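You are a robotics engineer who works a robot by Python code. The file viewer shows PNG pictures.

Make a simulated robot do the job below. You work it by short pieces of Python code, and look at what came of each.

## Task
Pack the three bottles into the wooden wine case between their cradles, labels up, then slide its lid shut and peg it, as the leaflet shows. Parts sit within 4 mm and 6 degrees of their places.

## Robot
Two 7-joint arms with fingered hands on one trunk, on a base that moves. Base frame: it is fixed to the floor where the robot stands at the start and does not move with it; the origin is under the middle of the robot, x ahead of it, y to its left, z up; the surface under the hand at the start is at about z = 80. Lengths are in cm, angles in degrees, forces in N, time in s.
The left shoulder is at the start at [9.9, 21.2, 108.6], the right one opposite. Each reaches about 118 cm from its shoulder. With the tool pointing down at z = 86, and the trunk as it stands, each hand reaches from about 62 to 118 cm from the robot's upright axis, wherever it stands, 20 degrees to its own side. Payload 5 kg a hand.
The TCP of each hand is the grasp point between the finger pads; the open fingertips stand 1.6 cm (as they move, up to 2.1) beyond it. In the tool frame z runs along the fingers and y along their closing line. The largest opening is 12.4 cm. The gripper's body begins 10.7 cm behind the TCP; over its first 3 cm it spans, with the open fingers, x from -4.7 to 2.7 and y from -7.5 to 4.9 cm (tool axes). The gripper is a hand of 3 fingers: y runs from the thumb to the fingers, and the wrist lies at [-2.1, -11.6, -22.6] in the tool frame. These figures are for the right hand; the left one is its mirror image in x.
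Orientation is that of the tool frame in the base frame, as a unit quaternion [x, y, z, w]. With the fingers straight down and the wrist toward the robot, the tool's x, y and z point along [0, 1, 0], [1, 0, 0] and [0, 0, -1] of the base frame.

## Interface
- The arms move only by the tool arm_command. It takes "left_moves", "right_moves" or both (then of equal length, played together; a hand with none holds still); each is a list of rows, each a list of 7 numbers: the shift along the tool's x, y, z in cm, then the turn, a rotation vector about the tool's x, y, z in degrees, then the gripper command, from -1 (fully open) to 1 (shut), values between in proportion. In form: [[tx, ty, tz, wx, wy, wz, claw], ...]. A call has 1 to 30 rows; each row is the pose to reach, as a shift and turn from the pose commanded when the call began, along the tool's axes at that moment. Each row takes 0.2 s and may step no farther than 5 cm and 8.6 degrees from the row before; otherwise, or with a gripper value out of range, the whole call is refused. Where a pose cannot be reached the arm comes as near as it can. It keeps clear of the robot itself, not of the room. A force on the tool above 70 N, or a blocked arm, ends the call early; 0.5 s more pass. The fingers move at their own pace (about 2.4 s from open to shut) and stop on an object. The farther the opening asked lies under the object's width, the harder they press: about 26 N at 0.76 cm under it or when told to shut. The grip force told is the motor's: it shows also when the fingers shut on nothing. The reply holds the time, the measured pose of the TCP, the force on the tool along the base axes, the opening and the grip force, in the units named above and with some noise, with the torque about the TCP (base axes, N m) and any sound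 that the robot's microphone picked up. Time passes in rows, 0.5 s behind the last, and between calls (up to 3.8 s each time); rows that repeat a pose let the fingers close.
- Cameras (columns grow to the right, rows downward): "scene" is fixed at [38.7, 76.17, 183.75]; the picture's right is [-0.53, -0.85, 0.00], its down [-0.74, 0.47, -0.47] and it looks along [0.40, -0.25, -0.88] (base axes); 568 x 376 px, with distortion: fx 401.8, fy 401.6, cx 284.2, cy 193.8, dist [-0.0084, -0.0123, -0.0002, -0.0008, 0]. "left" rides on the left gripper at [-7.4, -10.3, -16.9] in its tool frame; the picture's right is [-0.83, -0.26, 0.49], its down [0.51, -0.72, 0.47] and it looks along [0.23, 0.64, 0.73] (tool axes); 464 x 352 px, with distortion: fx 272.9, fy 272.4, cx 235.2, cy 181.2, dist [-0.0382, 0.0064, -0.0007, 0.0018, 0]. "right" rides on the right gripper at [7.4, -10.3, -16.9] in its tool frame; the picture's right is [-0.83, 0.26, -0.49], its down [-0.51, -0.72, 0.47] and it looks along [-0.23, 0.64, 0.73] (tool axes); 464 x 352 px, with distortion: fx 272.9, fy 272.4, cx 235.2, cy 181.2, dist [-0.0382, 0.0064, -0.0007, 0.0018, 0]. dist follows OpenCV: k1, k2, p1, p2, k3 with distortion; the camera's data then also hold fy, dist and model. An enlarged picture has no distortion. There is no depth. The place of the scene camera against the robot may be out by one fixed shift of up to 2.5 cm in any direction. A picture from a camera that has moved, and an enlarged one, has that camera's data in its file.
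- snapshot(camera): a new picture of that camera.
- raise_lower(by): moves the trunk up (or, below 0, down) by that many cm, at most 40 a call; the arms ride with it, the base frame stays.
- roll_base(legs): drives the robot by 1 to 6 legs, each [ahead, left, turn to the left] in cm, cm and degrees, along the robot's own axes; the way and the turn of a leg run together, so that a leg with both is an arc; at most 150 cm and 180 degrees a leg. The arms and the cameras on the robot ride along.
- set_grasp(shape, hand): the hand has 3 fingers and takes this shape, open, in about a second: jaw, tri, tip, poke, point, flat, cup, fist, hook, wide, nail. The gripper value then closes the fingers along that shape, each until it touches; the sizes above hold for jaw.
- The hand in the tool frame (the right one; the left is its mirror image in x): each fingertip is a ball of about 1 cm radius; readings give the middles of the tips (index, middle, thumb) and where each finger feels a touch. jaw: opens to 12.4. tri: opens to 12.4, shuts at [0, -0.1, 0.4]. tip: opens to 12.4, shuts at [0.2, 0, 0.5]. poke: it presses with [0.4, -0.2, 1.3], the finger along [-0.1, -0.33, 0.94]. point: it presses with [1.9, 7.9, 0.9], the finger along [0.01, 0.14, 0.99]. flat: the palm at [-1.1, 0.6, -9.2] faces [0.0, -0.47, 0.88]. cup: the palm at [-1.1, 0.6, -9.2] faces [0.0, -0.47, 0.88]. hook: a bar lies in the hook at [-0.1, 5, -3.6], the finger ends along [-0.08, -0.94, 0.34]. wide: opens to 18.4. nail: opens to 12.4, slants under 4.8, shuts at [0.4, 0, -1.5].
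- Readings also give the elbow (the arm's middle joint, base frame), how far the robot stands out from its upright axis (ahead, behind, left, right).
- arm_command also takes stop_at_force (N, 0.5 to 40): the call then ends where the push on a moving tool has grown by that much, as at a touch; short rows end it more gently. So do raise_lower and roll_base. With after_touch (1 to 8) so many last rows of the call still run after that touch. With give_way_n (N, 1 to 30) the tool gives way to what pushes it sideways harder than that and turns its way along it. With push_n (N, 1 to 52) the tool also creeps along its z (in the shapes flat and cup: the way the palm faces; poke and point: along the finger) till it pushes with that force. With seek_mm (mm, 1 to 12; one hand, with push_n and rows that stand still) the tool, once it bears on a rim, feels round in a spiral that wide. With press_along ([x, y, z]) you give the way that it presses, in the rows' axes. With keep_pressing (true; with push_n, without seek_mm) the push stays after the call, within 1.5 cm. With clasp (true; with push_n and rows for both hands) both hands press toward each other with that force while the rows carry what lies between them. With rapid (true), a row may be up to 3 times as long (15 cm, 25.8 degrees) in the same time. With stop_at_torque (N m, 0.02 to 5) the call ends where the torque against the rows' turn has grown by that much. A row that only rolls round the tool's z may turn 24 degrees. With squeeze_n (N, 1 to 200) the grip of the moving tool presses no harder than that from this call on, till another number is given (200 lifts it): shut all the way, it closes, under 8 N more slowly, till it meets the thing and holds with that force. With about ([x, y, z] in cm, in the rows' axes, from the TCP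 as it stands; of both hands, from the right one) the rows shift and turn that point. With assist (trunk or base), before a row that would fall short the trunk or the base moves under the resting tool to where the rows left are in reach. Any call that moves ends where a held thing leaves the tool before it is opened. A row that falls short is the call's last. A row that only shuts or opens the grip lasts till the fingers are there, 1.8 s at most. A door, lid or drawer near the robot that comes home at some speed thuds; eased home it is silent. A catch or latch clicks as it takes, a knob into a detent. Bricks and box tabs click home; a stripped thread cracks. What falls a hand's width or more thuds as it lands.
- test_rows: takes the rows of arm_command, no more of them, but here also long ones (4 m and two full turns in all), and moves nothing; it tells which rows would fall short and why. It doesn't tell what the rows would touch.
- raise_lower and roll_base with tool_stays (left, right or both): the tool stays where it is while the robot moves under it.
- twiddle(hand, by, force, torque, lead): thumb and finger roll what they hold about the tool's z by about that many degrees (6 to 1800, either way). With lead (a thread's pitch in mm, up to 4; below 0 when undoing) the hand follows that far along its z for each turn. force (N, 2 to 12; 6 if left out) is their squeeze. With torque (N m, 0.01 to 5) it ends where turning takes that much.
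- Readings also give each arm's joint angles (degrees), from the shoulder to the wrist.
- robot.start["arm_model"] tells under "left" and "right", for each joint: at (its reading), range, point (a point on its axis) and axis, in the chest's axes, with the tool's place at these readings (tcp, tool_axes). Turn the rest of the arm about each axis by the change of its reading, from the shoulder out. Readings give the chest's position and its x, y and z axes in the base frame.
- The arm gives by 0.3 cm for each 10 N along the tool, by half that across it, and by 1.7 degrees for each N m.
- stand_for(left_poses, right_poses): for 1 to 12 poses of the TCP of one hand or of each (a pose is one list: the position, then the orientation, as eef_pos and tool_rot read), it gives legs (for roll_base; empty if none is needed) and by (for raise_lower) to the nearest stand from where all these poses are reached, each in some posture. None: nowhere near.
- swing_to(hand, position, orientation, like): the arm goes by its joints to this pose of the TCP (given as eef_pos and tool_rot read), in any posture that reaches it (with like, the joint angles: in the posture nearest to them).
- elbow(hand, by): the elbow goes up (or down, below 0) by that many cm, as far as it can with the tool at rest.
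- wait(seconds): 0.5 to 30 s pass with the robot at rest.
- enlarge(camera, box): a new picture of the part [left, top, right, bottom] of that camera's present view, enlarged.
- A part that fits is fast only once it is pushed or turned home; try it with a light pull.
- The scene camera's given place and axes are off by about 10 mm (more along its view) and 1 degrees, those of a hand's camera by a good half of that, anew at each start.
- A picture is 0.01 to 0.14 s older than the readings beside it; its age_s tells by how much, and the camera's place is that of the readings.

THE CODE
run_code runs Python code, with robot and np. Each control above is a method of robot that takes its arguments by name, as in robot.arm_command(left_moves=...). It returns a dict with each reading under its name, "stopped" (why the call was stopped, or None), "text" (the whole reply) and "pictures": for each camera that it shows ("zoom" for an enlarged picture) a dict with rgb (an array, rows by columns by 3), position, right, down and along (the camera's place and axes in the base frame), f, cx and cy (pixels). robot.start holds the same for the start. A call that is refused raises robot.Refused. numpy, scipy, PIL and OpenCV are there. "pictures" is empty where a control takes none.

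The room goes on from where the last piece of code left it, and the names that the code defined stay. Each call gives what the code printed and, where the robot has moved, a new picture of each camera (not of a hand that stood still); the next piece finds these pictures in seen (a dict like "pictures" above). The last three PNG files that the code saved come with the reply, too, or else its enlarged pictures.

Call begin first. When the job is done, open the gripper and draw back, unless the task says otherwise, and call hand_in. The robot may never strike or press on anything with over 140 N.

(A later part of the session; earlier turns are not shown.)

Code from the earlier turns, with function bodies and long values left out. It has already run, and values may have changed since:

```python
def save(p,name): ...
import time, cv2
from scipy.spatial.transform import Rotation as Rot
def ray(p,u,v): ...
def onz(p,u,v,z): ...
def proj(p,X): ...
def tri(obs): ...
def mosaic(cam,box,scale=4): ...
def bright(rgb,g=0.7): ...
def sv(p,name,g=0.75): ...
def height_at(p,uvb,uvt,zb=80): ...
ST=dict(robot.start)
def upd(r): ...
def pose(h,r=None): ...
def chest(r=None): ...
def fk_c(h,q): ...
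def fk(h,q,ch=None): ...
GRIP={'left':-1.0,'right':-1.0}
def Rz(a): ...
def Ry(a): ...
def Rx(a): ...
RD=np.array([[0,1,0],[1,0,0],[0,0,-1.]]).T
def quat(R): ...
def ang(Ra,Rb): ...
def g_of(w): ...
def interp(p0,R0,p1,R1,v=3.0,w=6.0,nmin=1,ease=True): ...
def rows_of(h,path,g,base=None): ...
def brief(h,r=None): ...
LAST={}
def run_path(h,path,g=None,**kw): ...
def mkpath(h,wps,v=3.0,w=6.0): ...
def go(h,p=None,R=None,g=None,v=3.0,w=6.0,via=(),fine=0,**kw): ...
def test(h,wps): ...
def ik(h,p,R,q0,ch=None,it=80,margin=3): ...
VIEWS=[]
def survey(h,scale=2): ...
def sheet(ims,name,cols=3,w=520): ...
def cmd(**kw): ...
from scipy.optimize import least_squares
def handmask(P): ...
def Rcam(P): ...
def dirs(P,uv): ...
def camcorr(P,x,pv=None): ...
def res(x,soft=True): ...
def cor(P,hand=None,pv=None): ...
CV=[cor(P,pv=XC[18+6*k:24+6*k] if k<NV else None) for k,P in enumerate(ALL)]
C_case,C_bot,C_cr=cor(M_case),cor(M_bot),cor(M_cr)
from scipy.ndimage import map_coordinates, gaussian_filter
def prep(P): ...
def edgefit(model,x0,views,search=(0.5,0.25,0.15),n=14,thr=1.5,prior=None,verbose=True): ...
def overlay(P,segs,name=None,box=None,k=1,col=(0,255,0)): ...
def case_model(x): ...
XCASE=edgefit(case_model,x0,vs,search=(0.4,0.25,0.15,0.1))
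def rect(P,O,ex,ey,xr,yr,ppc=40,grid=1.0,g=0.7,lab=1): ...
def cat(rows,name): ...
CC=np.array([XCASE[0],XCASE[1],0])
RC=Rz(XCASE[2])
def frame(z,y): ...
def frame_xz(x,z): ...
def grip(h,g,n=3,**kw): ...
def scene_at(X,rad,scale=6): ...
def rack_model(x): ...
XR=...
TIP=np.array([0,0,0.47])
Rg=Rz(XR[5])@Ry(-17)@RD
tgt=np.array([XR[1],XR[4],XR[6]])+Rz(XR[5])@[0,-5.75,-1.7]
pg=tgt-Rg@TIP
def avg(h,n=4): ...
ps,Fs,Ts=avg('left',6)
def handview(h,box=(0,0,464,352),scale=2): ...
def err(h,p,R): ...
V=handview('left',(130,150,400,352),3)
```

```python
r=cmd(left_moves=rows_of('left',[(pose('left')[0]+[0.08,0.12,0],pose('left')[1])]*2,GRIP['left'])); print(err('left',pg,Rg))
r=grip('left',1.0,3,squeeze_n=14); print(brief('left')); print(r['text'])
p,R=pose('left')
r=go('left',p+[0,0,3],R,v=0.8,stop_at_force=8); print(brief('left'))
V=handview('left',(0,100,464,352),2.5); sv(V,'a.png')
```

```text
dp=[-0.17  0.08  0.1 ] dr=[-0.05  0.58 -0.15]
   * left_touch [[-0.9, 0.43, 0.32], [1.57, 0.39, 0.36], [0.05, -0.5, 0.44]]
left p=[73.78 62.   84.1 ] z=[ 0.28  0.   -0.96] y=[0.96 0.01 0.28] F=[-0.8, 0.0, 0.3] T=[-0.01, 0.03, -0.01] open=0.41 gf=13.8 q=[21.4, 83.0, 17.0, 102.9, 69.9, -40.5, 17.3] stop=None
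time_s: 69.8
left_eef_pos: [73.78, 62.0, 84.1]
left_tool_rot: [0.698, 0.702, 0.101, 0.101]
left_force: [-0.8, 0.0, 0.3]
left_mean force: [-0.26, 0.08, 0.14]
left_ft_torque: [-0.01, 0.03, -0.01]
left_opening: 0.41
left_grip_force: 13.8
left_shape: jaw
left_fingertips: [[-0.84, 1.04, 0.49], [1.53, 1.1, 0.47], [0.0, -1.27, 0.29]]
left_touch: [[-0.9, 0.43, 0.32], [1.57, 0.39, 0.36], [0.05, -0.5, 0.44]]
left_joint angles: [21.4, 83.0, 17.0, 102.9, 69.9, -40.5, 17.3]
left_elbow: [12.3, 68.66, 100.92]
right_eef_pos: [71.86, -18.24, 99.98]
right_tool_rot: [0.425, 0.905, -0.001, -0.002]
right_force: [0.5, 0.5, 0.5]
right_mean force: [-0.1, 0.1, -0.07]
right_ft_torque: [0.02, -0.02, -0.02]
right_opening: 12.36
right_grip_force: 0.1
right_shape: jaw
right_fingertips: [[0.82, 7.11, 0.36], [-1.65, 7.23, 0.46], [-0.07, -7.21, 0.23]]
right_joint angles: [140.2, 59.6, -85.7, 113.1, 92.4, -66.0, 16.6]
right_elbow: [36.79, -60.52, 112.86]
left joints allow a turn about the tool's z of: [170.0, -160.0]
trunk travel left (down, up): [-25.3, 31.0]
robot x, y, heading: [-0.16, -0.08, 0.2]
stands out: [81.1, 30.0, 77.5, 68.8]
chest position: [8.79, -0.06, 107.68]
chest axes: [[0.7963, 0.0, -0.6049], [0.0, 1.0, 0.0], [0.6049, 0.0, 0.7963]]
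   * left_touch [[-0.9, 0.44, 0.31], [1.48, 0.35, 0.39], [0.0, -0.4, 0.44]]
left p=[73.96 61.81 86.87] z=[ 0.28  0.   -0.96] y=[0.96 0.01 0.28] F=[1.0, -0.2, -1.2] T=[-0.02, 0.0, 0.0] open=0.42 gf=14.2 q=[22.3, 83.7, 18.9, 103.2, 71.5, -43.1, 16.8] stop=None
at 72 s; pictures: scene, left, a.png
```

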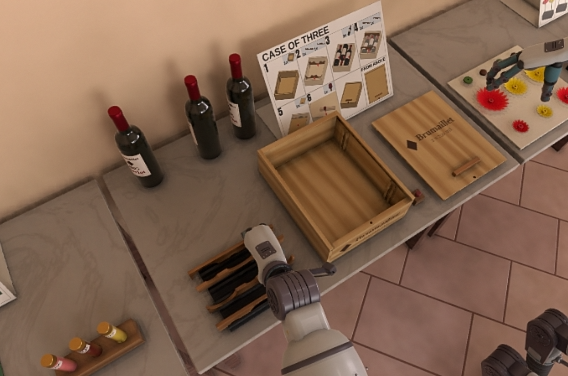

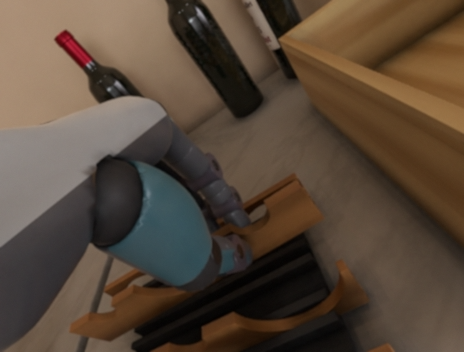

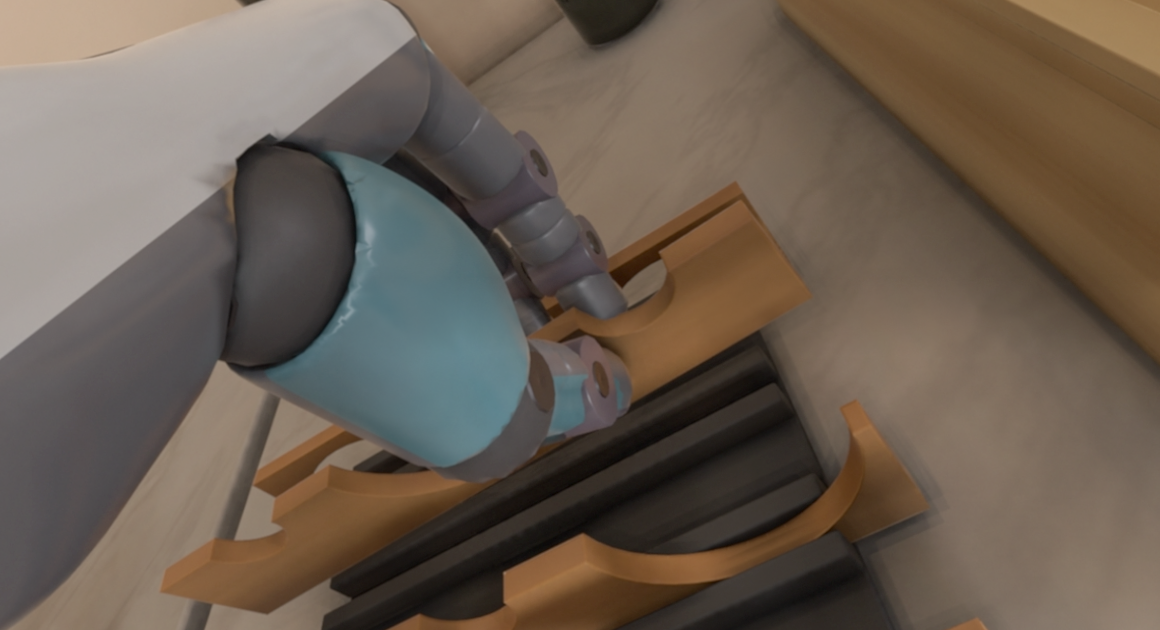

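```python
def cmd(**kw):
    r=upd(robot.arm_command(**kw)); LAST['r']=r
    for k,v in r['pictures'].items(): LAST[k]=v
    for k in r:
        if k not in robot.start and 'mean' not in k and 'joints allow' not in k and 'touch' not in k: print('   *',k,r[k])
    return r
def brief(h,r=None):
    r=r or LAST.get('r') ; p,R=pose(h,r)
    return f"{h} p={p} z={R[:,2]} y={R[:,1]} F={r.get(h+'_mean force',r[h+'_force'])} T={r[h+'_ft_torque']} open={r[h+'_opening']} gf={r[h+'_grip_force']} q={r[h+'_joint angles']} touch={r.get(h+'_touch')} stop={r.get('stopped')}"
def upd(r):
    for k,v in r.items():
        if k not in('pictures',): ST[k]=v
    LAST['r']=r
    return r
def cw(a,b,z): return CC+RC@np.array([a,b,0.])+[0,0,z]
p,R=pose('left')
r=go('left',cw(10.3,-5.75,97),Rg,via=[(p+[0,0,11],Rg)],v=2.5); print(brief('left'))
V=handview('left',(0,120,464,352),2.5); sv(V,'a.png')
Sx=scene_at(cw(10,0,94),16,4); sv(Sx,'b.png')
```

```text
left p=[91.47 29.94 97.3 ] z=[ 0.3   0.   -0.96] y=[0.95 0.01 0.3 ] F=[-0.2, -0.6, -0.6] T=[0.01, 0.04, -0.02] open=0.42 gf=13.5 q=[-8.6, 134.9, 37.7, 99.8, 61.8, -35.4, 73.8] touch=[[-0.95, 0.41, 0.36], [1.53, 0.38, 0.42], [0.01, -0.36, 0.38]] stop=None
at 77 s; pictures: scene, left, a.png, b.png
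```

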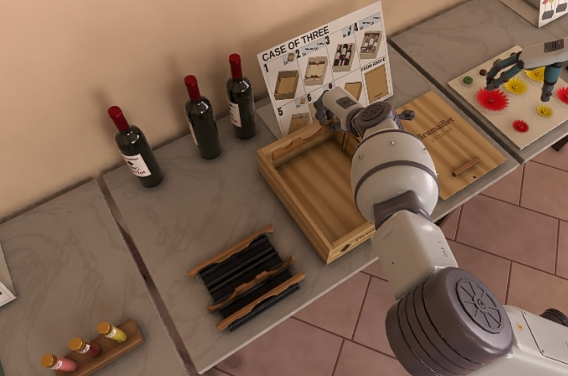

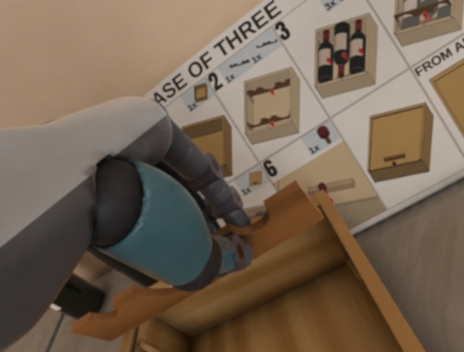

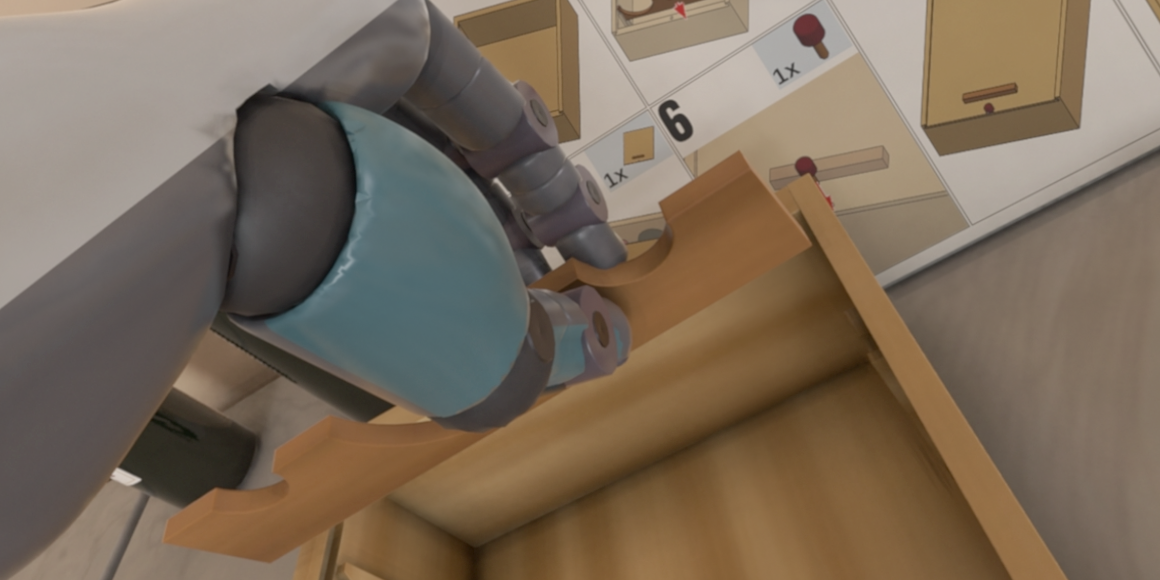

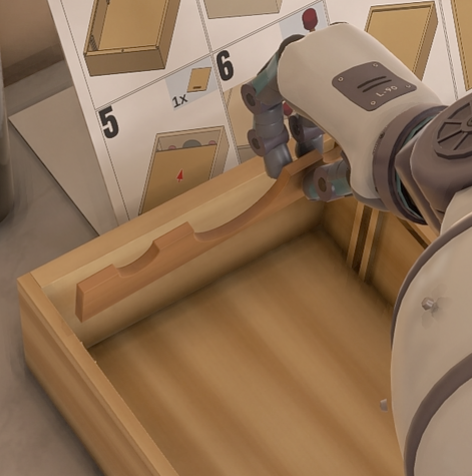

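```python
def pnp(obs,p0,R0,extra=()):
    def f(x):
        R=Rot.from_rotvec(np.radians(x[3:6])).as_matrix()@R0
        return np.concatenate([proj(P,x[:3]+R@np.array(X(x[6:]) if callable(X) else X,float))[0]-uv for P,X,uv in obs])
    s=least_squares(f,np.r_[p0,0,0,0,extra],loss='soft_l1'); x=s.x
    return x[:3],Rot.from_rotvec(np.radians(x[3:6])).as_matrix()@R0,x[6:],s.fun.reshape(-1,2)
def rv(R): return np.degrees(Rot.from_matrix(R).as_rotvec())
def loc(X): return RC.T@(np.array(X)-CC)
hl=12.22
obs=[(V,(.4,-hl,0),(738,151)),(V,(-.4,-hl,0),(748,167)),(V,lambda e:(-.4,-hl,-e[0]),(811,245)),(V,(.4,-9.5,0),(659,202)),(V,(-.4,-9.5,0),(667,220)),
(V,(.4,hl,0),(166,521)),(V,(-.4,hl,0),(164,541)),(V,lambda e:(-.4,hl,-e[0]),(271,562)),(V,(.4,9.5,0),(216,489)),(V,(.4,6.5,0),(275,450)),(V,(.4,3.78,0),(331,417)),
(Sx,(.4,hl,0),(76,284)),(Sx,(-.4,hl,0),(82,292)),(Sx,lambda e:(-.4,hl,-e[0]),(82,322)),(Sx,(.4,9.5,0),(113,264)),(Sx,(.4,6.5,0),(154,240)),(Sx,(.4,3.78,0),(188,222))]
for o in (obs,obs[:11]):
    pb,Rb,e,rs=pnp(o,cw(10.3,0,98.5),RC,[4.45]); print(loc(pb),rv(RC.T@Rb),e,np.abs(rs).max())
print(rs.T)
```

```text
[10.29  0.06 98.15] [ -1.89 -10.21   1.45] [4.54] 3.1704756081969663
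[10.32  0.06 98.13] [ -1.75 -10.32   1.66] [4.57] 3.0751729071795353
[[ 0.68  2.06 -0.83 -1.   -0.5   0.8  -2.45  0.46  0.64 -0.15 -0.17]
 [-1.56  1.4  -0.35 -0.24  1.68 -0.7   2.64  1.24 -1.02  0.23 -3.08]]
at 77 s; pictures: none, as the robot has not moved
```

```python
def board_segs(kind,H=4.5,t=0.8,up=False):
    """segments in board frame: origin top centre; kind 'sls' or 'lsl'"""
    rad={'s':1.5,'l':3.78}; S=[]; rr=[rad[c] for c in kind]; cs=[-8,0,8]
    zn,zf=((-H,0) if up else (0,-H))  # notched edge, flat edge
    ed=[-hl]+[v for c,r in zip(cs,rr) for v in(c-r,c+r)]+[hl]
    for a,b in zip(ed[::2],ed[1::2]):
        if b-a>1:
            S.append(((-t/2,a,zn),(-t/2,b,zn)))
            if not up: S.append(((t/2,a,zn),(t/2,b,zn)))
    for a,b in((-hl,-6),(-6,0),(0,6),(6,hl)):
        S.append(((-t/2,a,zf),(-t/2,b,zf)))
        if up: S.append(((t/2,a,zf),(t/2,b,zf)))
    for y in(-hl,hl): S+=[((-t/2,y,0),(-t/2,y,-H)),((-t/2,y,0),(t/2,y,0))]
    for c,r in zip(cs,rr):
        th=np.linspace(0,np.pi,13); pts=[(-t/2,c+r*np.cos(a),zn+(1 if up else -1)*r*np.sin(a)) for a in th]
        S+=list(zip(pts[:-1],pts[1:]))
    return np.array(S,float)
def rigid(S,p,R): return [(p+R@a,p+R@b) for a,b in S]
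def fit_rigid(S,p0,R0,views,search=(0.2,0.12,0.08),n=8,**kw):
    f=lambda x: rigid(S,p0+x[:3],Rot.from_rotvec(np.radians(x[3:])).as_matrix()@R0)
    x=edgefit(f,np.zeros(6),views,search=search,n=n,prior=[1,1,1,5,5,5],**kw)
    return p0+x[:3],Rot.from_rotvec(np.radians(x[3:])).as_matrix()@R0
def maskpoly(P,polys):
    prep(P)
    for q in polys: cv2.fillPoly(P['_m'],[np.array(q,np.int32)],0)
HM=[[(0,0),(600,0),(640,240),(642,350),(500,440),(430,425),(210,325),(0,560)]]
maskpoly(V,HM); maskpoly(Sx,[[(235,0),(472,0),(472,476),(370,476),(370,230),(290,200),(235,170)]])
SB=board_segs('sls')
pb,Rb=fit_rigid(SB,pb,Rb,[V,Sx]); print(loc(pb),rv(RC.T@Rb))
def in_tool(h,p,R): pt,Rt=pose(h); return Rt.T@(p-pt),Rt.T@R
def tool_for(hold,p,R): Rt=R@hold[1].T; return np.array(p)-Rt@hold[0],Rt
def held(h,hold): pt,Rt=pose(h); return pt+Rt@hold[0],Rt@hold[1]
HOLD=in_tool('left',pb,Rb)
pt,Rt=tool_for(HOLD,cw(10.36,0,96.6),RC)
r=go('left',pt,Rt,v=1,w=3); 
def bstate(h='left'):
    p,R=held(h,HOLD); return f"obj loc={loc(p)} rot={rv(RC.T@R)} F={LAST['r'].get(h+'_mean force',ST[h+'_force'])} T={ST[h+'_ft_torque']}"
print(bstate())
V=handview('left',(0,120,464,352),2.5); Sx=scene_at(cw(10,0,92),16,4)
S_=rigid(SB,*held('left',HOLD))
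cat([[overlay(V,S_+case_model(XCASE)[:6]),overlay(Sx,S_)]],'a.png')
```

```text
n 448 med 0.43 x [ 0.04  0.02 -0.    0.16  0.6  -0.15]
[10.36  0.08 98.13] [-1.58 -9.72  1.5 ]
obj loc=[10.33 -0.17 96.59] rot=[ 0.14 -0.43 -0.21] F=[0.8, 0.5, -0.4] T=[0.0, -0.03, 0.0]
at 78 s; pictures: scene, left, a.png
```

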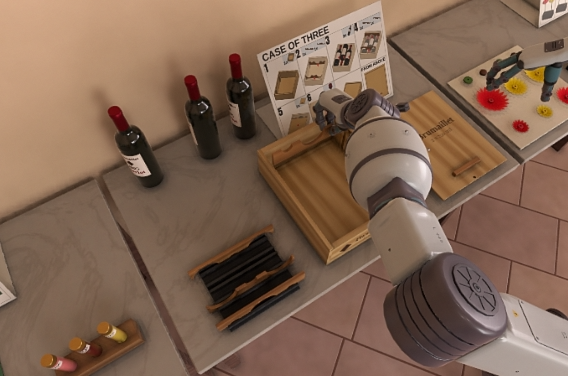

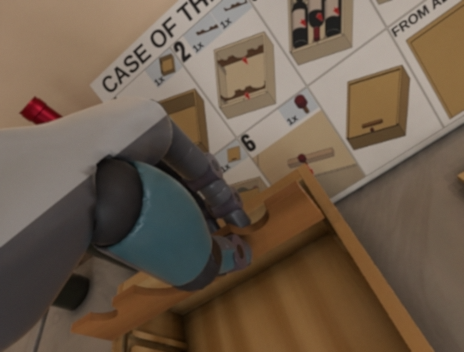

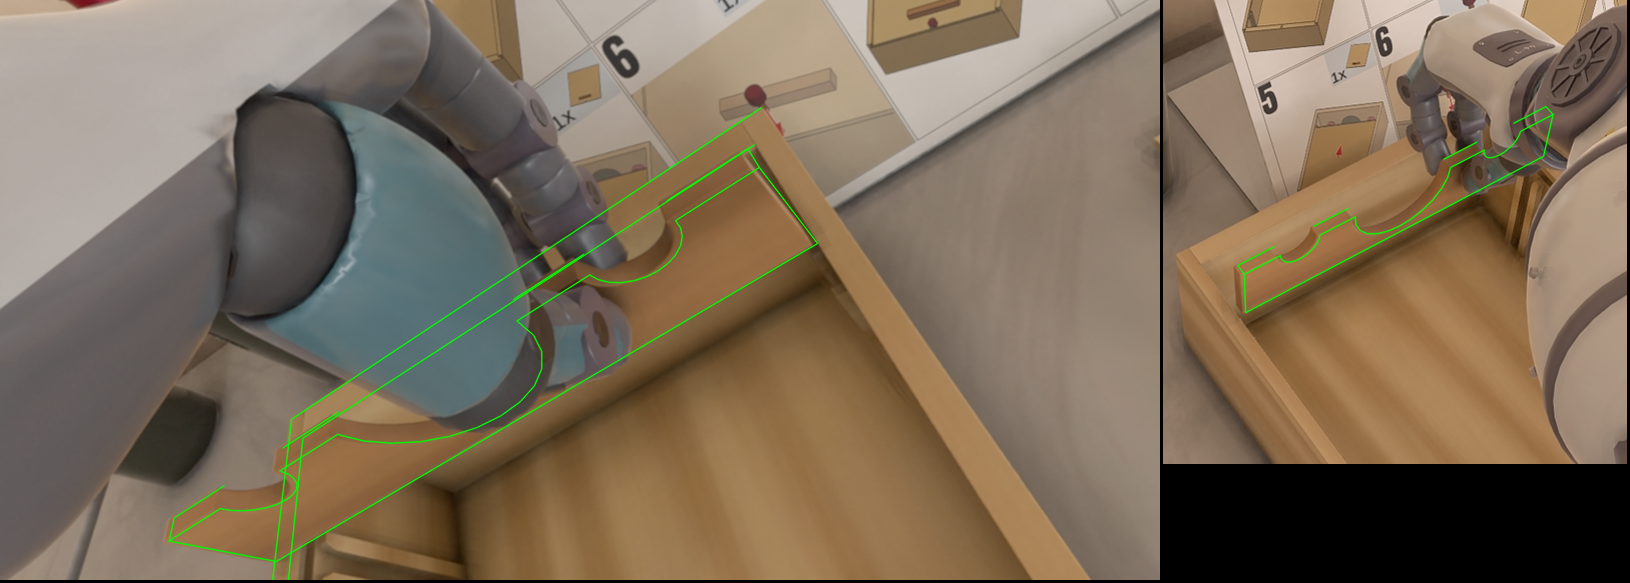

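```python
p_old=pose('left')[0]
def settle(t=0.6): return upd(robot.wait(seconds=t))
settle(); print(p_old,pose('left')[0])
def handview(h,box=(0,0,464,352),scale=2,st=True):
    if st: settle()
    P=mosaic(h,list(box),scale); P['hand']=h; Q=cor(P); Q['tool']=pose(h); Q['mask']=tuple(box)==(0,0,464,352); Q['raw']=P; return Q
V=handview('left',(0,120,464,352),2.5); Sx=scene_at(cw(10,0,92),16,4)
pt,Rt=pose('left'); print(Rt.T@(V['raw']['position']-pt))
maskpoly(V,HM); maskpoly(Sx,[[(235,0),(472,0),(472,476),(370,476),(370,230),(290,200),(235,170)]])
pb,Rb=held('left',HOLD)
pb,Rb=fit_rigid(SB,pb+[0,0.2,0],Rb,[V,Sx]); print(loc(pb),rv(RC.T@Rb))
HOLD=in_tool('left',pb,Rb); print(HOLD[0])
S_=rigid(SB,pb,Rb)
cat([[overlay(V,S_+case_model(XCASE)[:6]),overlay(Sx,S_)]],'a.png')
```

```text
[91.13 29.71 95.61] [91.12 29.74 95.61]
[ -7.23 -10.22 -17.  ]
n 472 med 0.27 x [-0.03 -0.    0.16 -0.47  0.03 -0.41]
[10.29  0.06 96.76] [-0.25 -0.31 -0.53]
[ 5.8   0.21 -0.96]
at 80 s; pictures: scene, a.png
```

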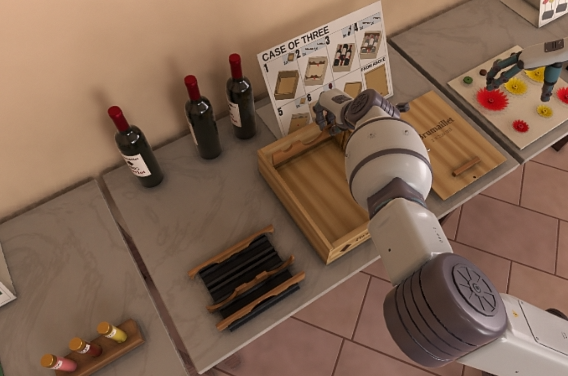

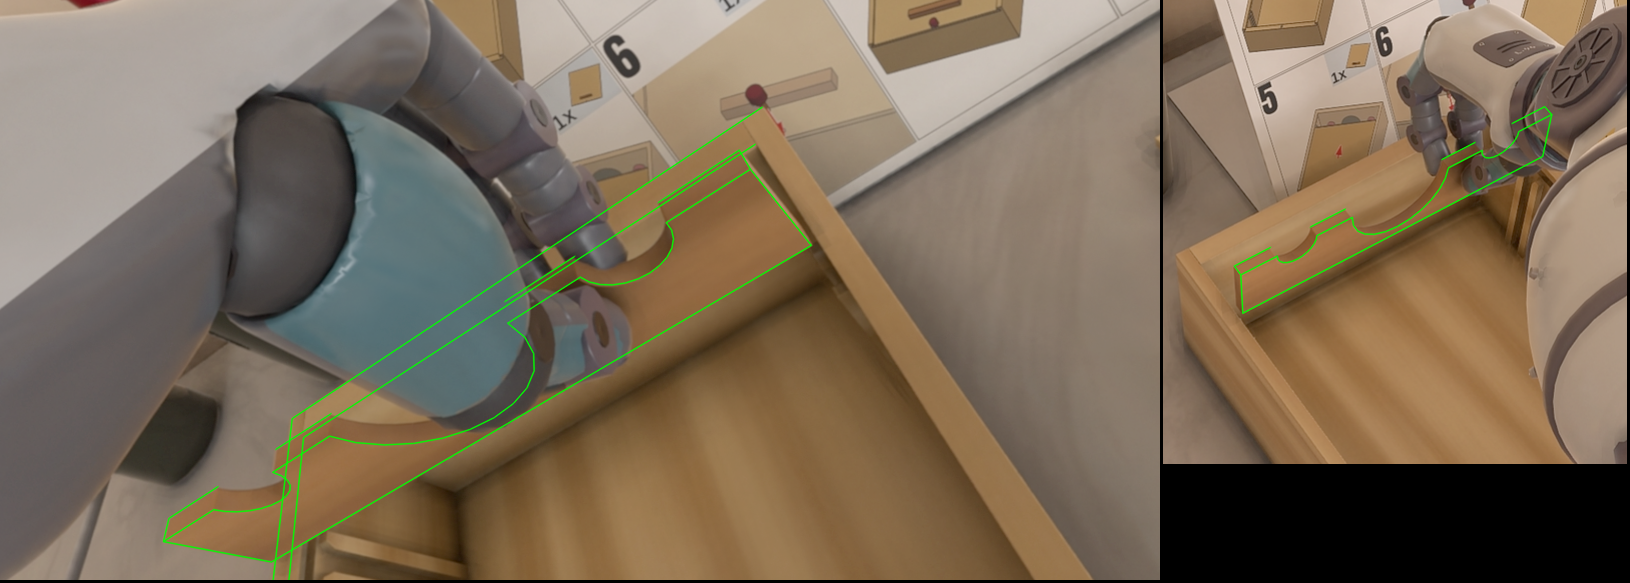

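```python
for P in VIEWS:
    pt,Rt=P['tool']; print(P['hand'],Rt.T@(P['position']-pt),rv(Rt.T@Rcam(P)))
for i in range(6):
    r=settle(1.0); z=robot.snapshot(camera='left'); P=z['pictures']['left']; print(r['time_s'],r['left_eef_pos'],z['left_eef_pos'],P['position'],fk('left',r['left_joint angles'])[0])
print(repr(P['position']),P['right'].tolist())
```

```text
right [  7.48 -10.33 -16.84] [-31.58  48.77 144.22]
right [  7.51 -10.16 -17.01] [-31.51  48.87 144.19]
right [  7.37 -10.15 -16.86] [-31.74  48.71 144.08]
right [  7.4  -10.26 -16.88] [-31.67  48.93 144.14]
right [  7.5  -10.28 -16.84] [-31.68  48.81 144.23]
right [  7.5  -10.19 -17.  ] [-31.85  48.65 144.32]
right [  7.37 -10.15 -16.94] [-31.59  48.91 144.19]
left [ -7.36 -10.29 -16.92] [ -31.76  -48.83 -144.2 ]
left [ -7.28 -10.41 -16.87] [ -31.6   -48.9  -144.26]
left [ -7.33 -10.31 -16.78] [ -31.94  -48.91 -144.08]
left [ -7.14 -10.42 -16.94] [ -31.82  -49.01 -144.12]
left [ -7.41 -10.33 -16.89] [ -31.94  -48.93 -144.11]
left [ -7.33 -10.3  -16.8 ] [ -31.89  -48.98 -144.05]
left [ -7.25 -10.3  -16.91] [ -31.93  -48.98 -144.13]
left [ -7.38 -10.11 -17.02] [ -31.82  -48.87 -144.1 ]
left [ -7.37 -10.15 -17.01] [ -31.81  -48.9  -144.21]
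Traceback (most recent call last):
  File "code26", line 5, in <module>
    r=settle(1.0); z=robot.snapshot(camera='left'); P=z['pictures']['left']; print(r['time_s'],r['left_eef_pos'],z['left_eef_pos'],P['position'],fk('left',r['left_joint angles'])[0])
                                                                                                                 ~^^^^^^^^^^^^^^^^
KeyError: 'left_eef_pos'
at 81 s; pictures: scene
```

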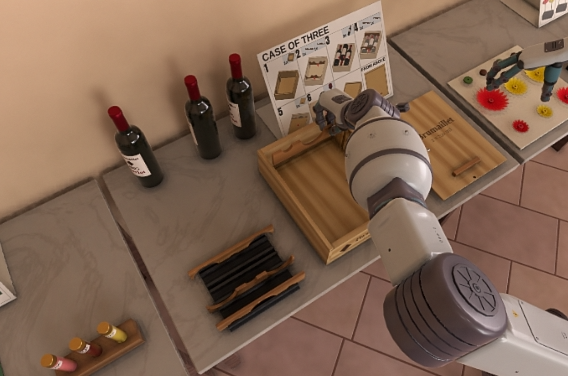

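```python
MOUNT={}
for h,sx in(('left',-7.4),('right',7.4)):
    Rs=[P['tool'][1].T@Rcam(P) for P in VIEWS if P['hand']==h]
    MOUNT[h]=(np.array([sx,-10.3,-16.9]),Rot.from_matrix(Rs).mean().as_matrix())
def pose_read(h,r=None):
    r=r or ST
    return np.array(r[h+'_eef_pos'],float),Rot.from_quat(r[h+'_tool_rot']).as_matrix()
def pose_cam(h,P):
    R=Rcam(P)@MOUNT[h][1].T; return np.array(P['position'])-R@MOUNT[h][0],R
PC={}
def upd(r):
    for k,v in r.items():
        if k not in('pictures',): ST[k]=v
    LAST['r']=r; PC.clear()
    for h in('left','right'):
        if h in r.get('pictures',{}): PC[h]=pose_cam(h,r['pictures'][h])
    return r
def pose(h,r=None):
    if h not in PC: PC[h]=pose_cam(h,robot.snapshot(camera=h)['pictures'][h])
    return PC[h][0].copy(),PC[h][1].copy()
PC.clear()
HOLD=in_tool('left',pb,Rb); print(HOLD[0])
p0,R0=pose('left'); q0=pose_read('left')[0]; c=np.zeros(3)
for d in([0,0,0.5],[0,0.2,0],[0.2,0,0],[0,-0.2,0],[-0.2,0,0],[0,0,-0.5]):
    p,R=pose('left'); cmd(left_moves=rows_of('left',[(p+d,R)]*2,1.0)); c+=d
    print(c,'cam',pose('left')[0]-p0,rv(pose('left')[1]@R0.T),'read',pose_read('left')[0]-q0)
print(bstate())
```

```text
[ 5.66  0.17 -0.91]
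[0.  0.  0.5] cam [0.02 0.07 0.44] [-0.07 -0.08  0.04] read [0.03 0.08 0.4 ]
[0.  0.2 0.5] cam [0.01 0.27 0.43] [-0.11 -0.17  0.07] read [-0.15  0.39  0.38]
[0.2 0.2 0.5] cam [0.06 0.28 0.39] [-0.01 -0.05 -0.01] read [0.18 0.33 0.39]
[0.2 0.  0.5] cam [0.26 0.16 0.3 ] [ 0.01 -0.04  0.01] read [0.16 0.13 0.38]
[0.  0.  0.5] cam [ 0.   -0.06  0.54] [ 0.04 -0.11 -0.03] read [0.03 0.05 0.56]
[0. 0. 0.] cam [ 0.03 -0.1  -0.12] [-0.02 -0.12  0.03] read [-0.11 -0.1  -0.12]
obj loc=[10.31 -0.04 96.65] rot=[-0.27 -0.43 -0.5 ] F=[-0.1, -0.6, -1.0] T=[-0.04, 0.0, 0.06]
at 84 s; pictures: scene
```

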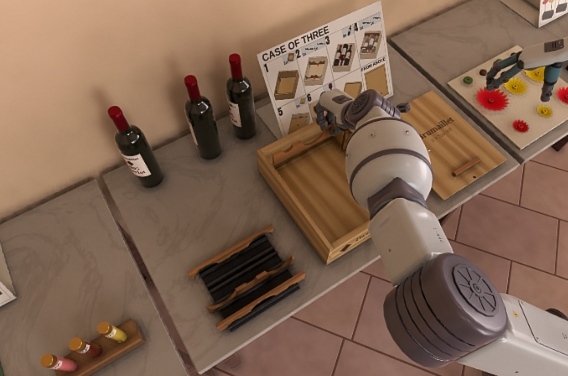

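```python
EST={}; FL={'left':np.zeros(3),'right':np.zeros(3)}
def meas(h,r):
    P=r.get('pictures',{}).get(h) or robot.snapshot(camera=h)['pictures'][h]
    a=pose_cam(h,P); b=pose_read(h,r)
    return (a[0]+b[0])/2,Rot.from_matrix([a[1],b[1]]).mean().as_matrix()
def upd(r,reset=True):
    for k,v in r.items():
        if k not in('pictures',): ST[k]=v
    LAST['r']=r
    if reset: EST.clear()
    return r
def pose(h,r=None):
    if h not in EST: EST[h]=(*meas(h,LAST['r']),0.065**2)
    return EST[h][0].copy(),EST[h][1].copy()
def settle(t=0.6): return upd(robot.wait(seconds=t),False)
def cmd(**kw):
    pre={h:(*pose(h),EST[h][2]) for h in('left','right') if h+'_moves' in kw}
    r=upd(robot.arm_command(**kw))
    special=r['stopped'] or any(k in kw for k in('push_n','give_way_n','about','assist','after_touch'))
    for h,(p,R,v) in pre.items():
        m=meas(h,r); F=np.array(r[h+'_force']); dF=np.linalg.norm(F-FL[h]); FL[h]=F
        row=np.array(kw[h+'_moves'][-1]); pp=p+R@row[:3]; Rp=R@Rot.from_rotvec(np.radians(row[3:6])).as_matrix()
        v=v+(0.02+0.008*np.linalg.norm(row[:3])+0.008*np.linalg.norm(row[3:6])+0.02*max(0,dF-2))**2
        if special or np.linalg.norm(pp-m[0])>0.35: v=1.
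        k=v/(v+0.065**2); EST[h]=(pp+k*(m[0]-pp),Rot.from_matrix([Rp,m[1]]).mean([0.15,0.85]).as_matrix(),v*(1-k))
    for k,v in r['pictures'].items(): LAST[k]=v
    for k in r:
        if k not in robot.start and 'mean' not in k and 'joints allow' not in k and 'touch' not in k: print('   *',k,r[k])
    return r
def setcam(V,h):
    """put the picture's camera at the fused tool pose"""
    p,R=pose(h); Rc=R@MOUNT[h][1]; raw=dict(V,position=p+R@MOUNT[h][0],right=Rc[:,0],down=Rc[:,1],along=Rc[:,2],hand=h); return cor(raw)
def handview(h,box=(0,0,464,352),scale=2):
    P=mosaic(h,list(box),scale); Q=setcam(P,h); Q['tool']=pose(h); Q['mask']=tuple(box)==(0,0,464,352); return Q
def case_segs():
    x=XCASE.copy(); x[:3]=0; S=[(s[0],s[1]) for s in case_model(x)[:8]]
    return np.array(S)
def rail_segs():
    S=[]
    for sy in(-1,1):
        for xc in(-10.36,10.36):
            for dx in(-1.13,-.44,.44,1.13): S.append(((xc+dx,sy*11.75,81.3),(xc+dx,sy*11.75,89.2)))
    return np.array(S)
settle(); EST.clear()
V=handview('left',(0,120,464,352),2.5); maskpoly(V,HM)
pb,Rb=fit_rigid(SB,*held('left',HOLD),[V],search=(0.25,0.12,0.08)); HOLD=in_tool('left',pb,Rb); print(bstate())
maskpoly(V,[[(160,520),(740,145),(815,245),(272,570)]])
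CS=np.concatenate([case_segs(),rail_segs()[12:]])
f=lambda x: rigid(CS,CC+x[:3],RC)
dx=edgefit(f,np.zeros(3),[V],search=(0.25,0.12,0.08),n=40,prior=[.1,.1,.1])
overlay(V,rigid(SB,pb,Rb)+f(dx)+rigid(rail_segs(),CC+dx,RC),'a.png');
```

```text
n 276 med 0.4 x [-0.11 -0.09  0.14 -0.65 -1.03 -0.7 ]
obj loc=[10.11 -0.19 96.79] rot=[-0.93 -1.46 -1.17] F=[0.0, -0.07, -0.41] T=[-0.06, 0.0, 0.01]
n 95 med 0.25 x [ 0.07  0.03 -0.07]
at 85 s; pictures: scene, a.png
```

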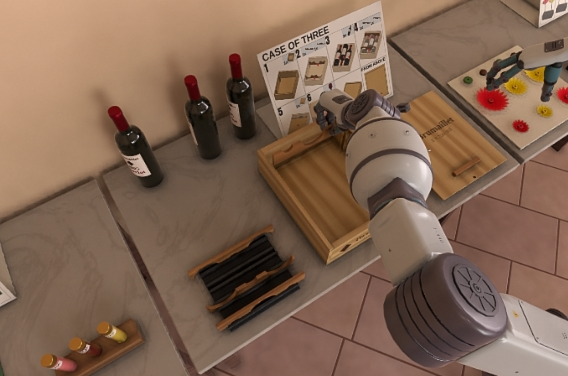

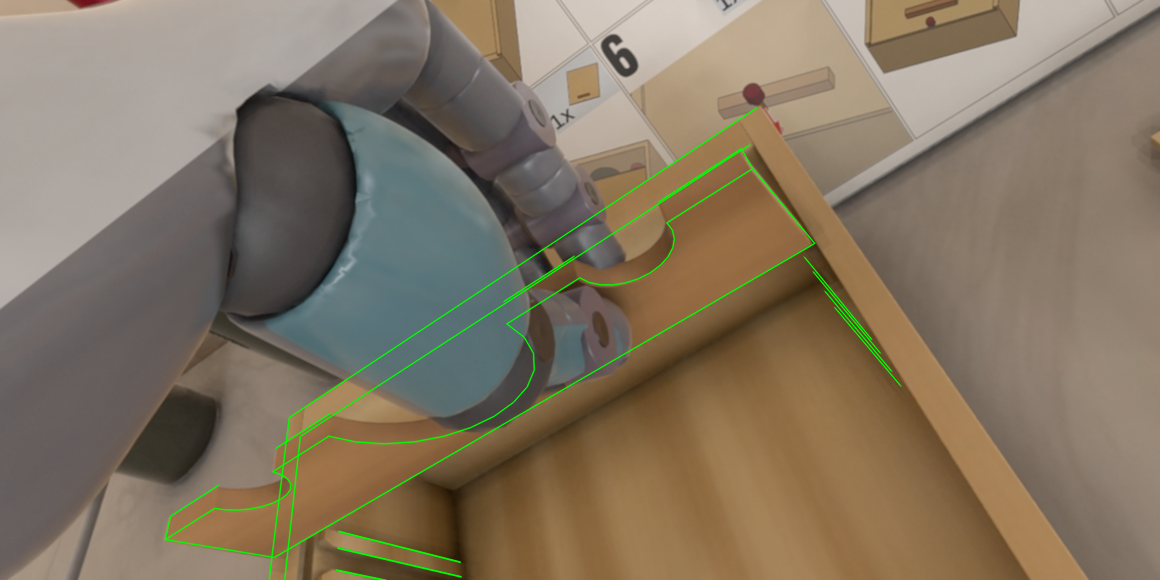

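```python
V['position']=V['position']-dx; EST['left']=(EST['left'][0]-dx,EST['left'][1],0.03**2)
V.pop('_s'); maskpoly(V,HM)
Sx=scene_at(cw(10,0,92),16,5); maskpoly(Sx,[np.array([(235,0),(472,0),(472,476),(370,476),(370,230),(290,200),(235,170)])*1.25])
pb,Rb=fit_rigid(SB,cw(10.3,0.0,96.7),RC,[V,Sx],search=(0.2,0.12,0.08)); HOLD=in_tool('left',pb,Rb); print(bstate())
def place(h,p,R,**kw):
    pt,Rt=tool_for(HOLD,p,R); r=go(h,pt,Rt,**kw); print(bstate(h)); return r
r=place('left',cw(10.36,0,96.3),RC,v=0.3,w=1)
r=place('left',cw(10.36,0,94.9),RC,v=0.2,stop_at_force=3)
V=handview('left',(0,120,464,352),2.5); sv(V,'a.png')
```

```text
n 491 med 0.35 x [-0.07 -0.08 -0.07 -0.02 -1.02 -0.53]
obj loc=[10.23 -0.08 96.63] rot=[-0.03 -1.02 -0.53] F=[0.0, -0.07, -0.41] T=[-0.06, 0.0, 0.01]
obj loc=[10.36  0.06 96.28] rot=[-0.05  0.29 -0.07] F=[-0.2, 0.5, -0.6] T=[-0.03, -0.01, -0.02]
obj loc=[10.42  0.07 94.85] rot=[-0.02  0.28 -0.07] F=[0.7, -0.4, -0.4] T=[0.03, -0.01, -0.02]
at 88 s; pictures: scene, left, a.png
```

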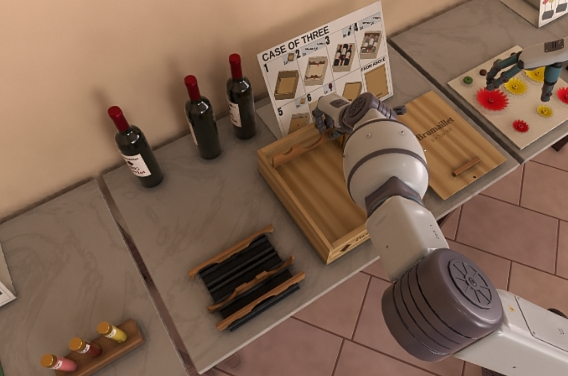

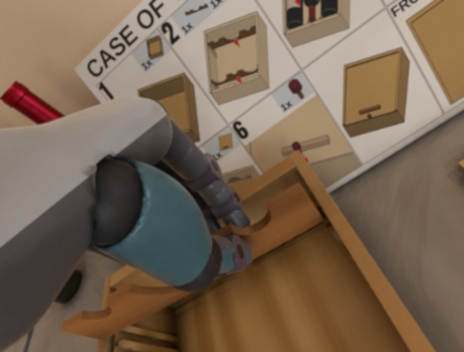

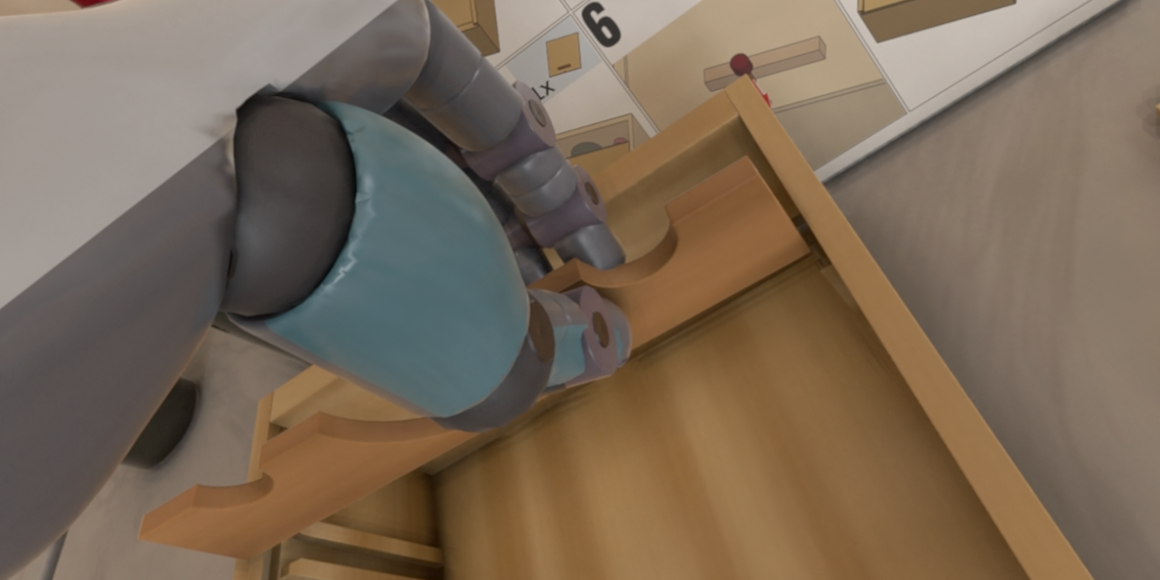

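```python
Sx=scene_at(cw(10,0,92),16,6); maskpoly(Sx,[np.array([(235,0),(472,0),(472,476),(370,476),(370,230),(290,200),(235,170)])*1.5])
obs=[(V,(.4,-hl,0),(745,156)),(V,(-.4,-hl,0),(756,173)),(V,(-.4,-hl,-4.52),(811,252)),(V,(.4,-9.5,0),(665,207)),(V,(-.4,-9.5,0),(673,224)),
(V,(.4,hl,0),(142,518)),(V,(-.4,hl,0),(139,539)),(V,(-.4,hl,-4.52),(252,561)),(V,(.4,9.5,0),(197,484)),(V,(.4,6.5,0),(262,445)),(V,(.4,3.78,0),(320,412))]
pb,Rb,e,rs=pnp(obs,*held('left',HOLD)); print(loc(pb),rv(RC.T@Rb),np.abs(rs).max())
maskpoly(V,HM)
pb,Rb=fit_rigid(SB,pb,Rb,[V,Sx],search=(0.15,0.1,0.08)); print(loc(pb),rv(RC.T@Rb))
for y in(hl,-hl): print(loc(pb+Rb@[0,y,-4.52]))
S_=rigid(SB,pb,Rb)+case_model(XCASE)[:6]
cat([[overlay(Sx,S_,box=(0,250,350,600),k=2),overlay(Sx,[],box=(0,250,350,600),k=2)],[overlay(V,S_)]],'a.png')
```

```text
[10.24 -0.07 95.25] [ 2.57 -0.02  0.17] 2.880432809216984
n 491 med 0.49 x [ 0.12  0.07 -0.09  0.49  0.46  0.22]
[10.35 -0.   95.15] [3.07 0.44 0.38]
[10.24 12.44 91.29]
[ 10.4  -11.96  89.98]
at 88 s; pictures: a.png
```

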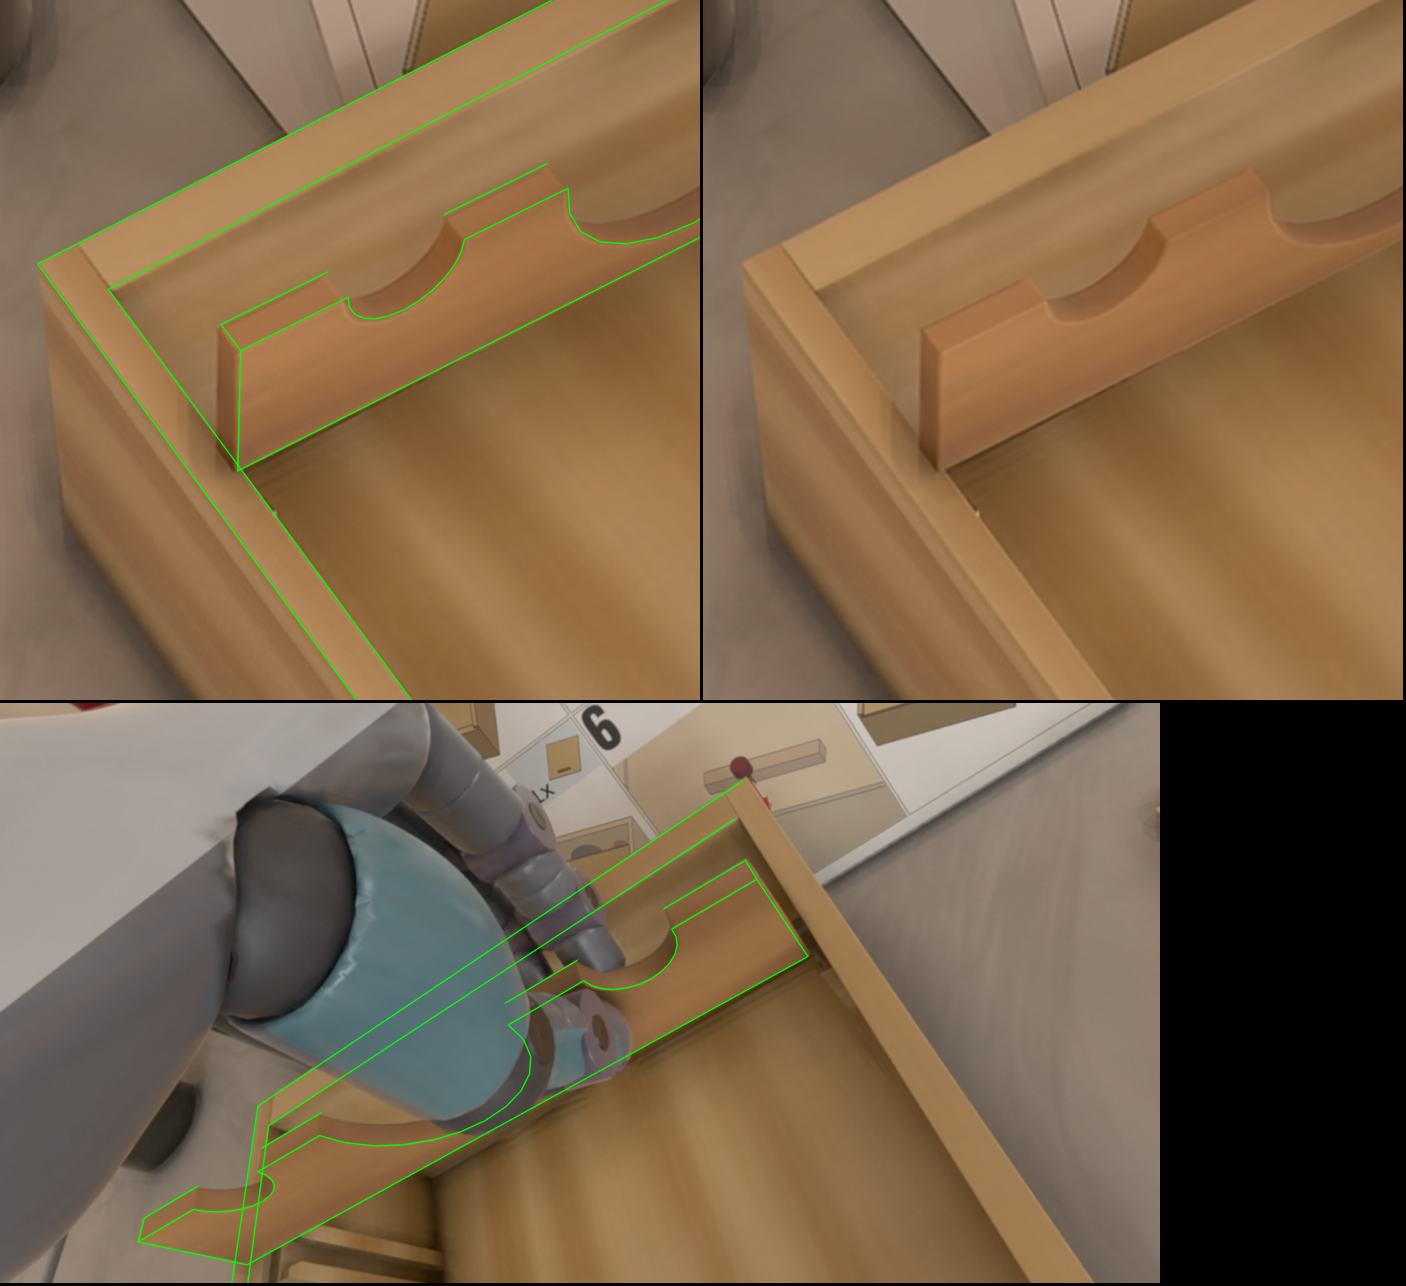

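```python
HOLD=in_tool('left',pb,Rb)
r=place('left',pb+[0,-0.27,0.3],Rb,v=0.15,w=1,stop_at_force=3)
r=place('left',cw(10.36,-0.04,94.9),RC,v=0.15,w=0.6,stop_at_force=3)
V=handview('left',(0,120,464,352),2.5); Sx=scene_at(cw(10,8,92),8,6)
S_=rigid(SB,*held('left',HOLD))
cat([[overlay(V,S_),overlay(Sx,[])]],'a.png')
```

```text
obj loc=[10.35 -0.25 95.44] rot=[3.08 0.46 0.38] F=[0.5, 0.1, -1.3] T=[-0.01, 0.02, 0.0]
obj loc=[10.35 -0.02 94.86] rot=[-0.02 -0.04  0.36] F=[0.5, 0.4, -0.7] T=[-0.01, 0.02, -0.04]
at 91 s; pictures: scene, left, a.png
```

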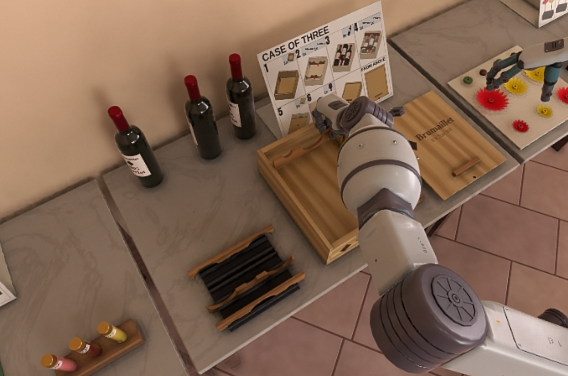

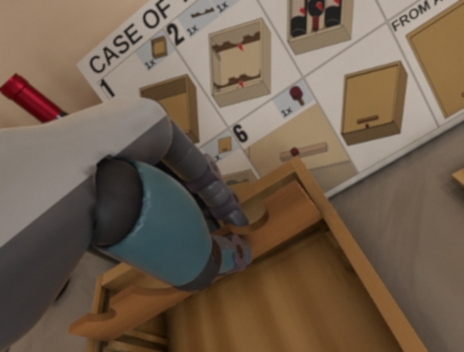

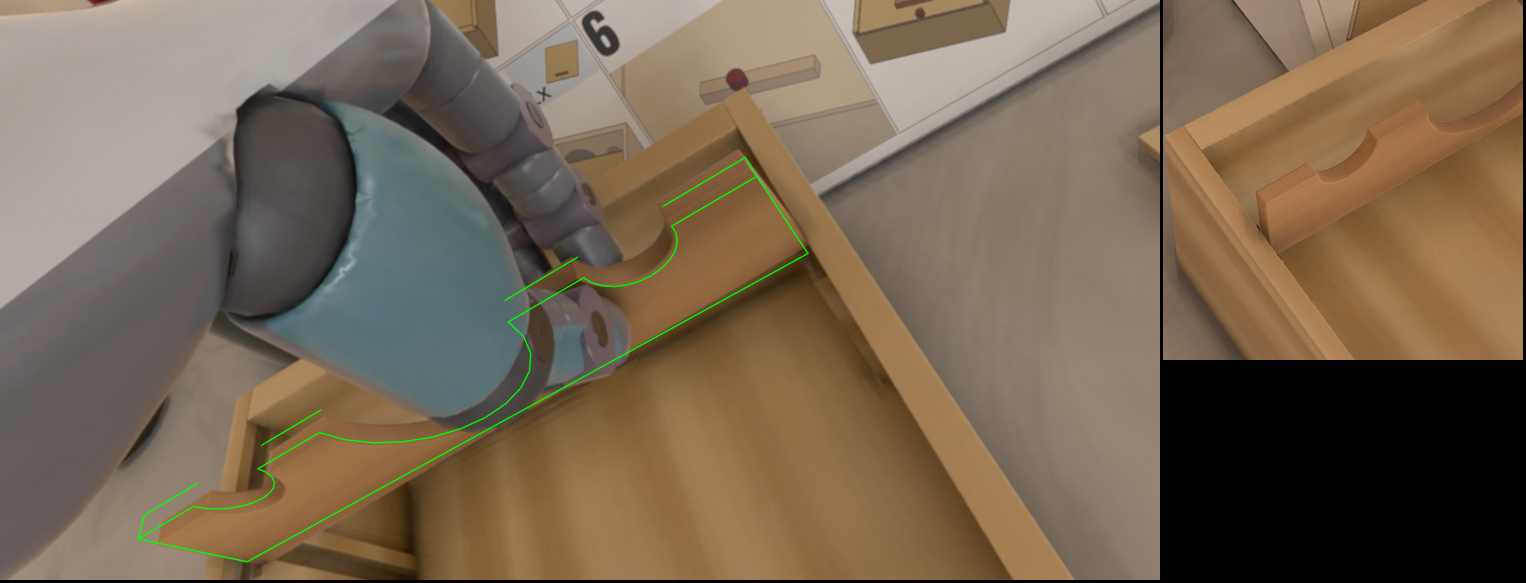

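```python
def escore(segs,P,n=8):
    prep(P); A=np.array([s[0] for s in segs]); B=np.array([s[1] for s in segs]); t=np.linspace(.1,.9,n)
    X=A[:,None]+(B-A)[:,None]*t[None,:,None]; uv=proj(P,X.reshape(-1,3)).reshape(len(A),n,2); d=uv[:,-1]-uv[:,0]; L=np.linalg.norm(d,axis=1,keepdims=True); d=d/np.maximum(L,1e-6)
    nr=np.stack([-d[:,1],d[:,0]],1)[:,None]; smp=lambda q: np.stack([map_coordinates(P['_s'][...,c],[q[...,1],q[...,0]],order=1,mode='nearest') for c in range(3)],-1)
    g=np.linalg.norm(smp(uv+1.2*nr)-smp(uv-1.2*nr),axis=-1); m=map_coordinates(P['_m'],[uv[...,1],uv[...,0]],order=0)>0
    return (np.sqrt(np.minimum(g,25))*m*L/n).sum()
from scipy.optimize import minimize
def refit(h,S,views,starts=(-3,-1.5,0,1.5,3),pitches=(0,)):
    p0,R0=held(h,HOLD); pt,Rt=pose(h); piv=pt+Rt@TIP; best=None
    def ps(x):
        Q=Rot.from_rotvec(np.radians(x[3:])).as_matrix(); return piv+Q@(p0-piv)+x[:3],Q@R0
    for a in starts:
      for b in pitches:
        p,R=fit_rigid(S,*ps(np.r_[0,0,0,a,b,0]),views,search=(0.2,0.1),verbose=False)
        sc=sum(escore(rigid(S,p,R),P) for P in views)
        if best is None or sc>best[0]: best=(sc,p,R)
    _,p0,R0=best
    s=minimize(lambda x:-sum(escore(rigid(S,*ps(x*[1,1,1,6,15,6])),P) for P in views),np.zeros(6),method='Nelder-Mead',options=dict(initial_simplex=np.r_[np.zeros((1,6)),np.eye(6)*0.06],maxfev=400))
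    return ps(s.x*[1,1,1,6,15,6])
maskpoly(V,HM)
pb,Rb=refit('left',SB,[V,Sx]); HOLD=in_tool('left',pb,Rb); print(bstate())
for y in(hl,-hl): print(loc(pb+Rb@[0,y,-4.52]))
S_=rigid(SB,pb,Rb)
cat([[overlay(V,S_),overlay(Sx,S_)]],'a.png')
```

```text
obj loc=[10.35  0.03 94.7 ] rot=[-2.76  0.6   0.61] F=[0.5, 0.4, -0.7] T=[-0.01, 0.02, -0.04]
[10.17 12.02 89.6 ]
[ 10.44 -12.39  90.77]
at 91 s; pictures: a.png
```

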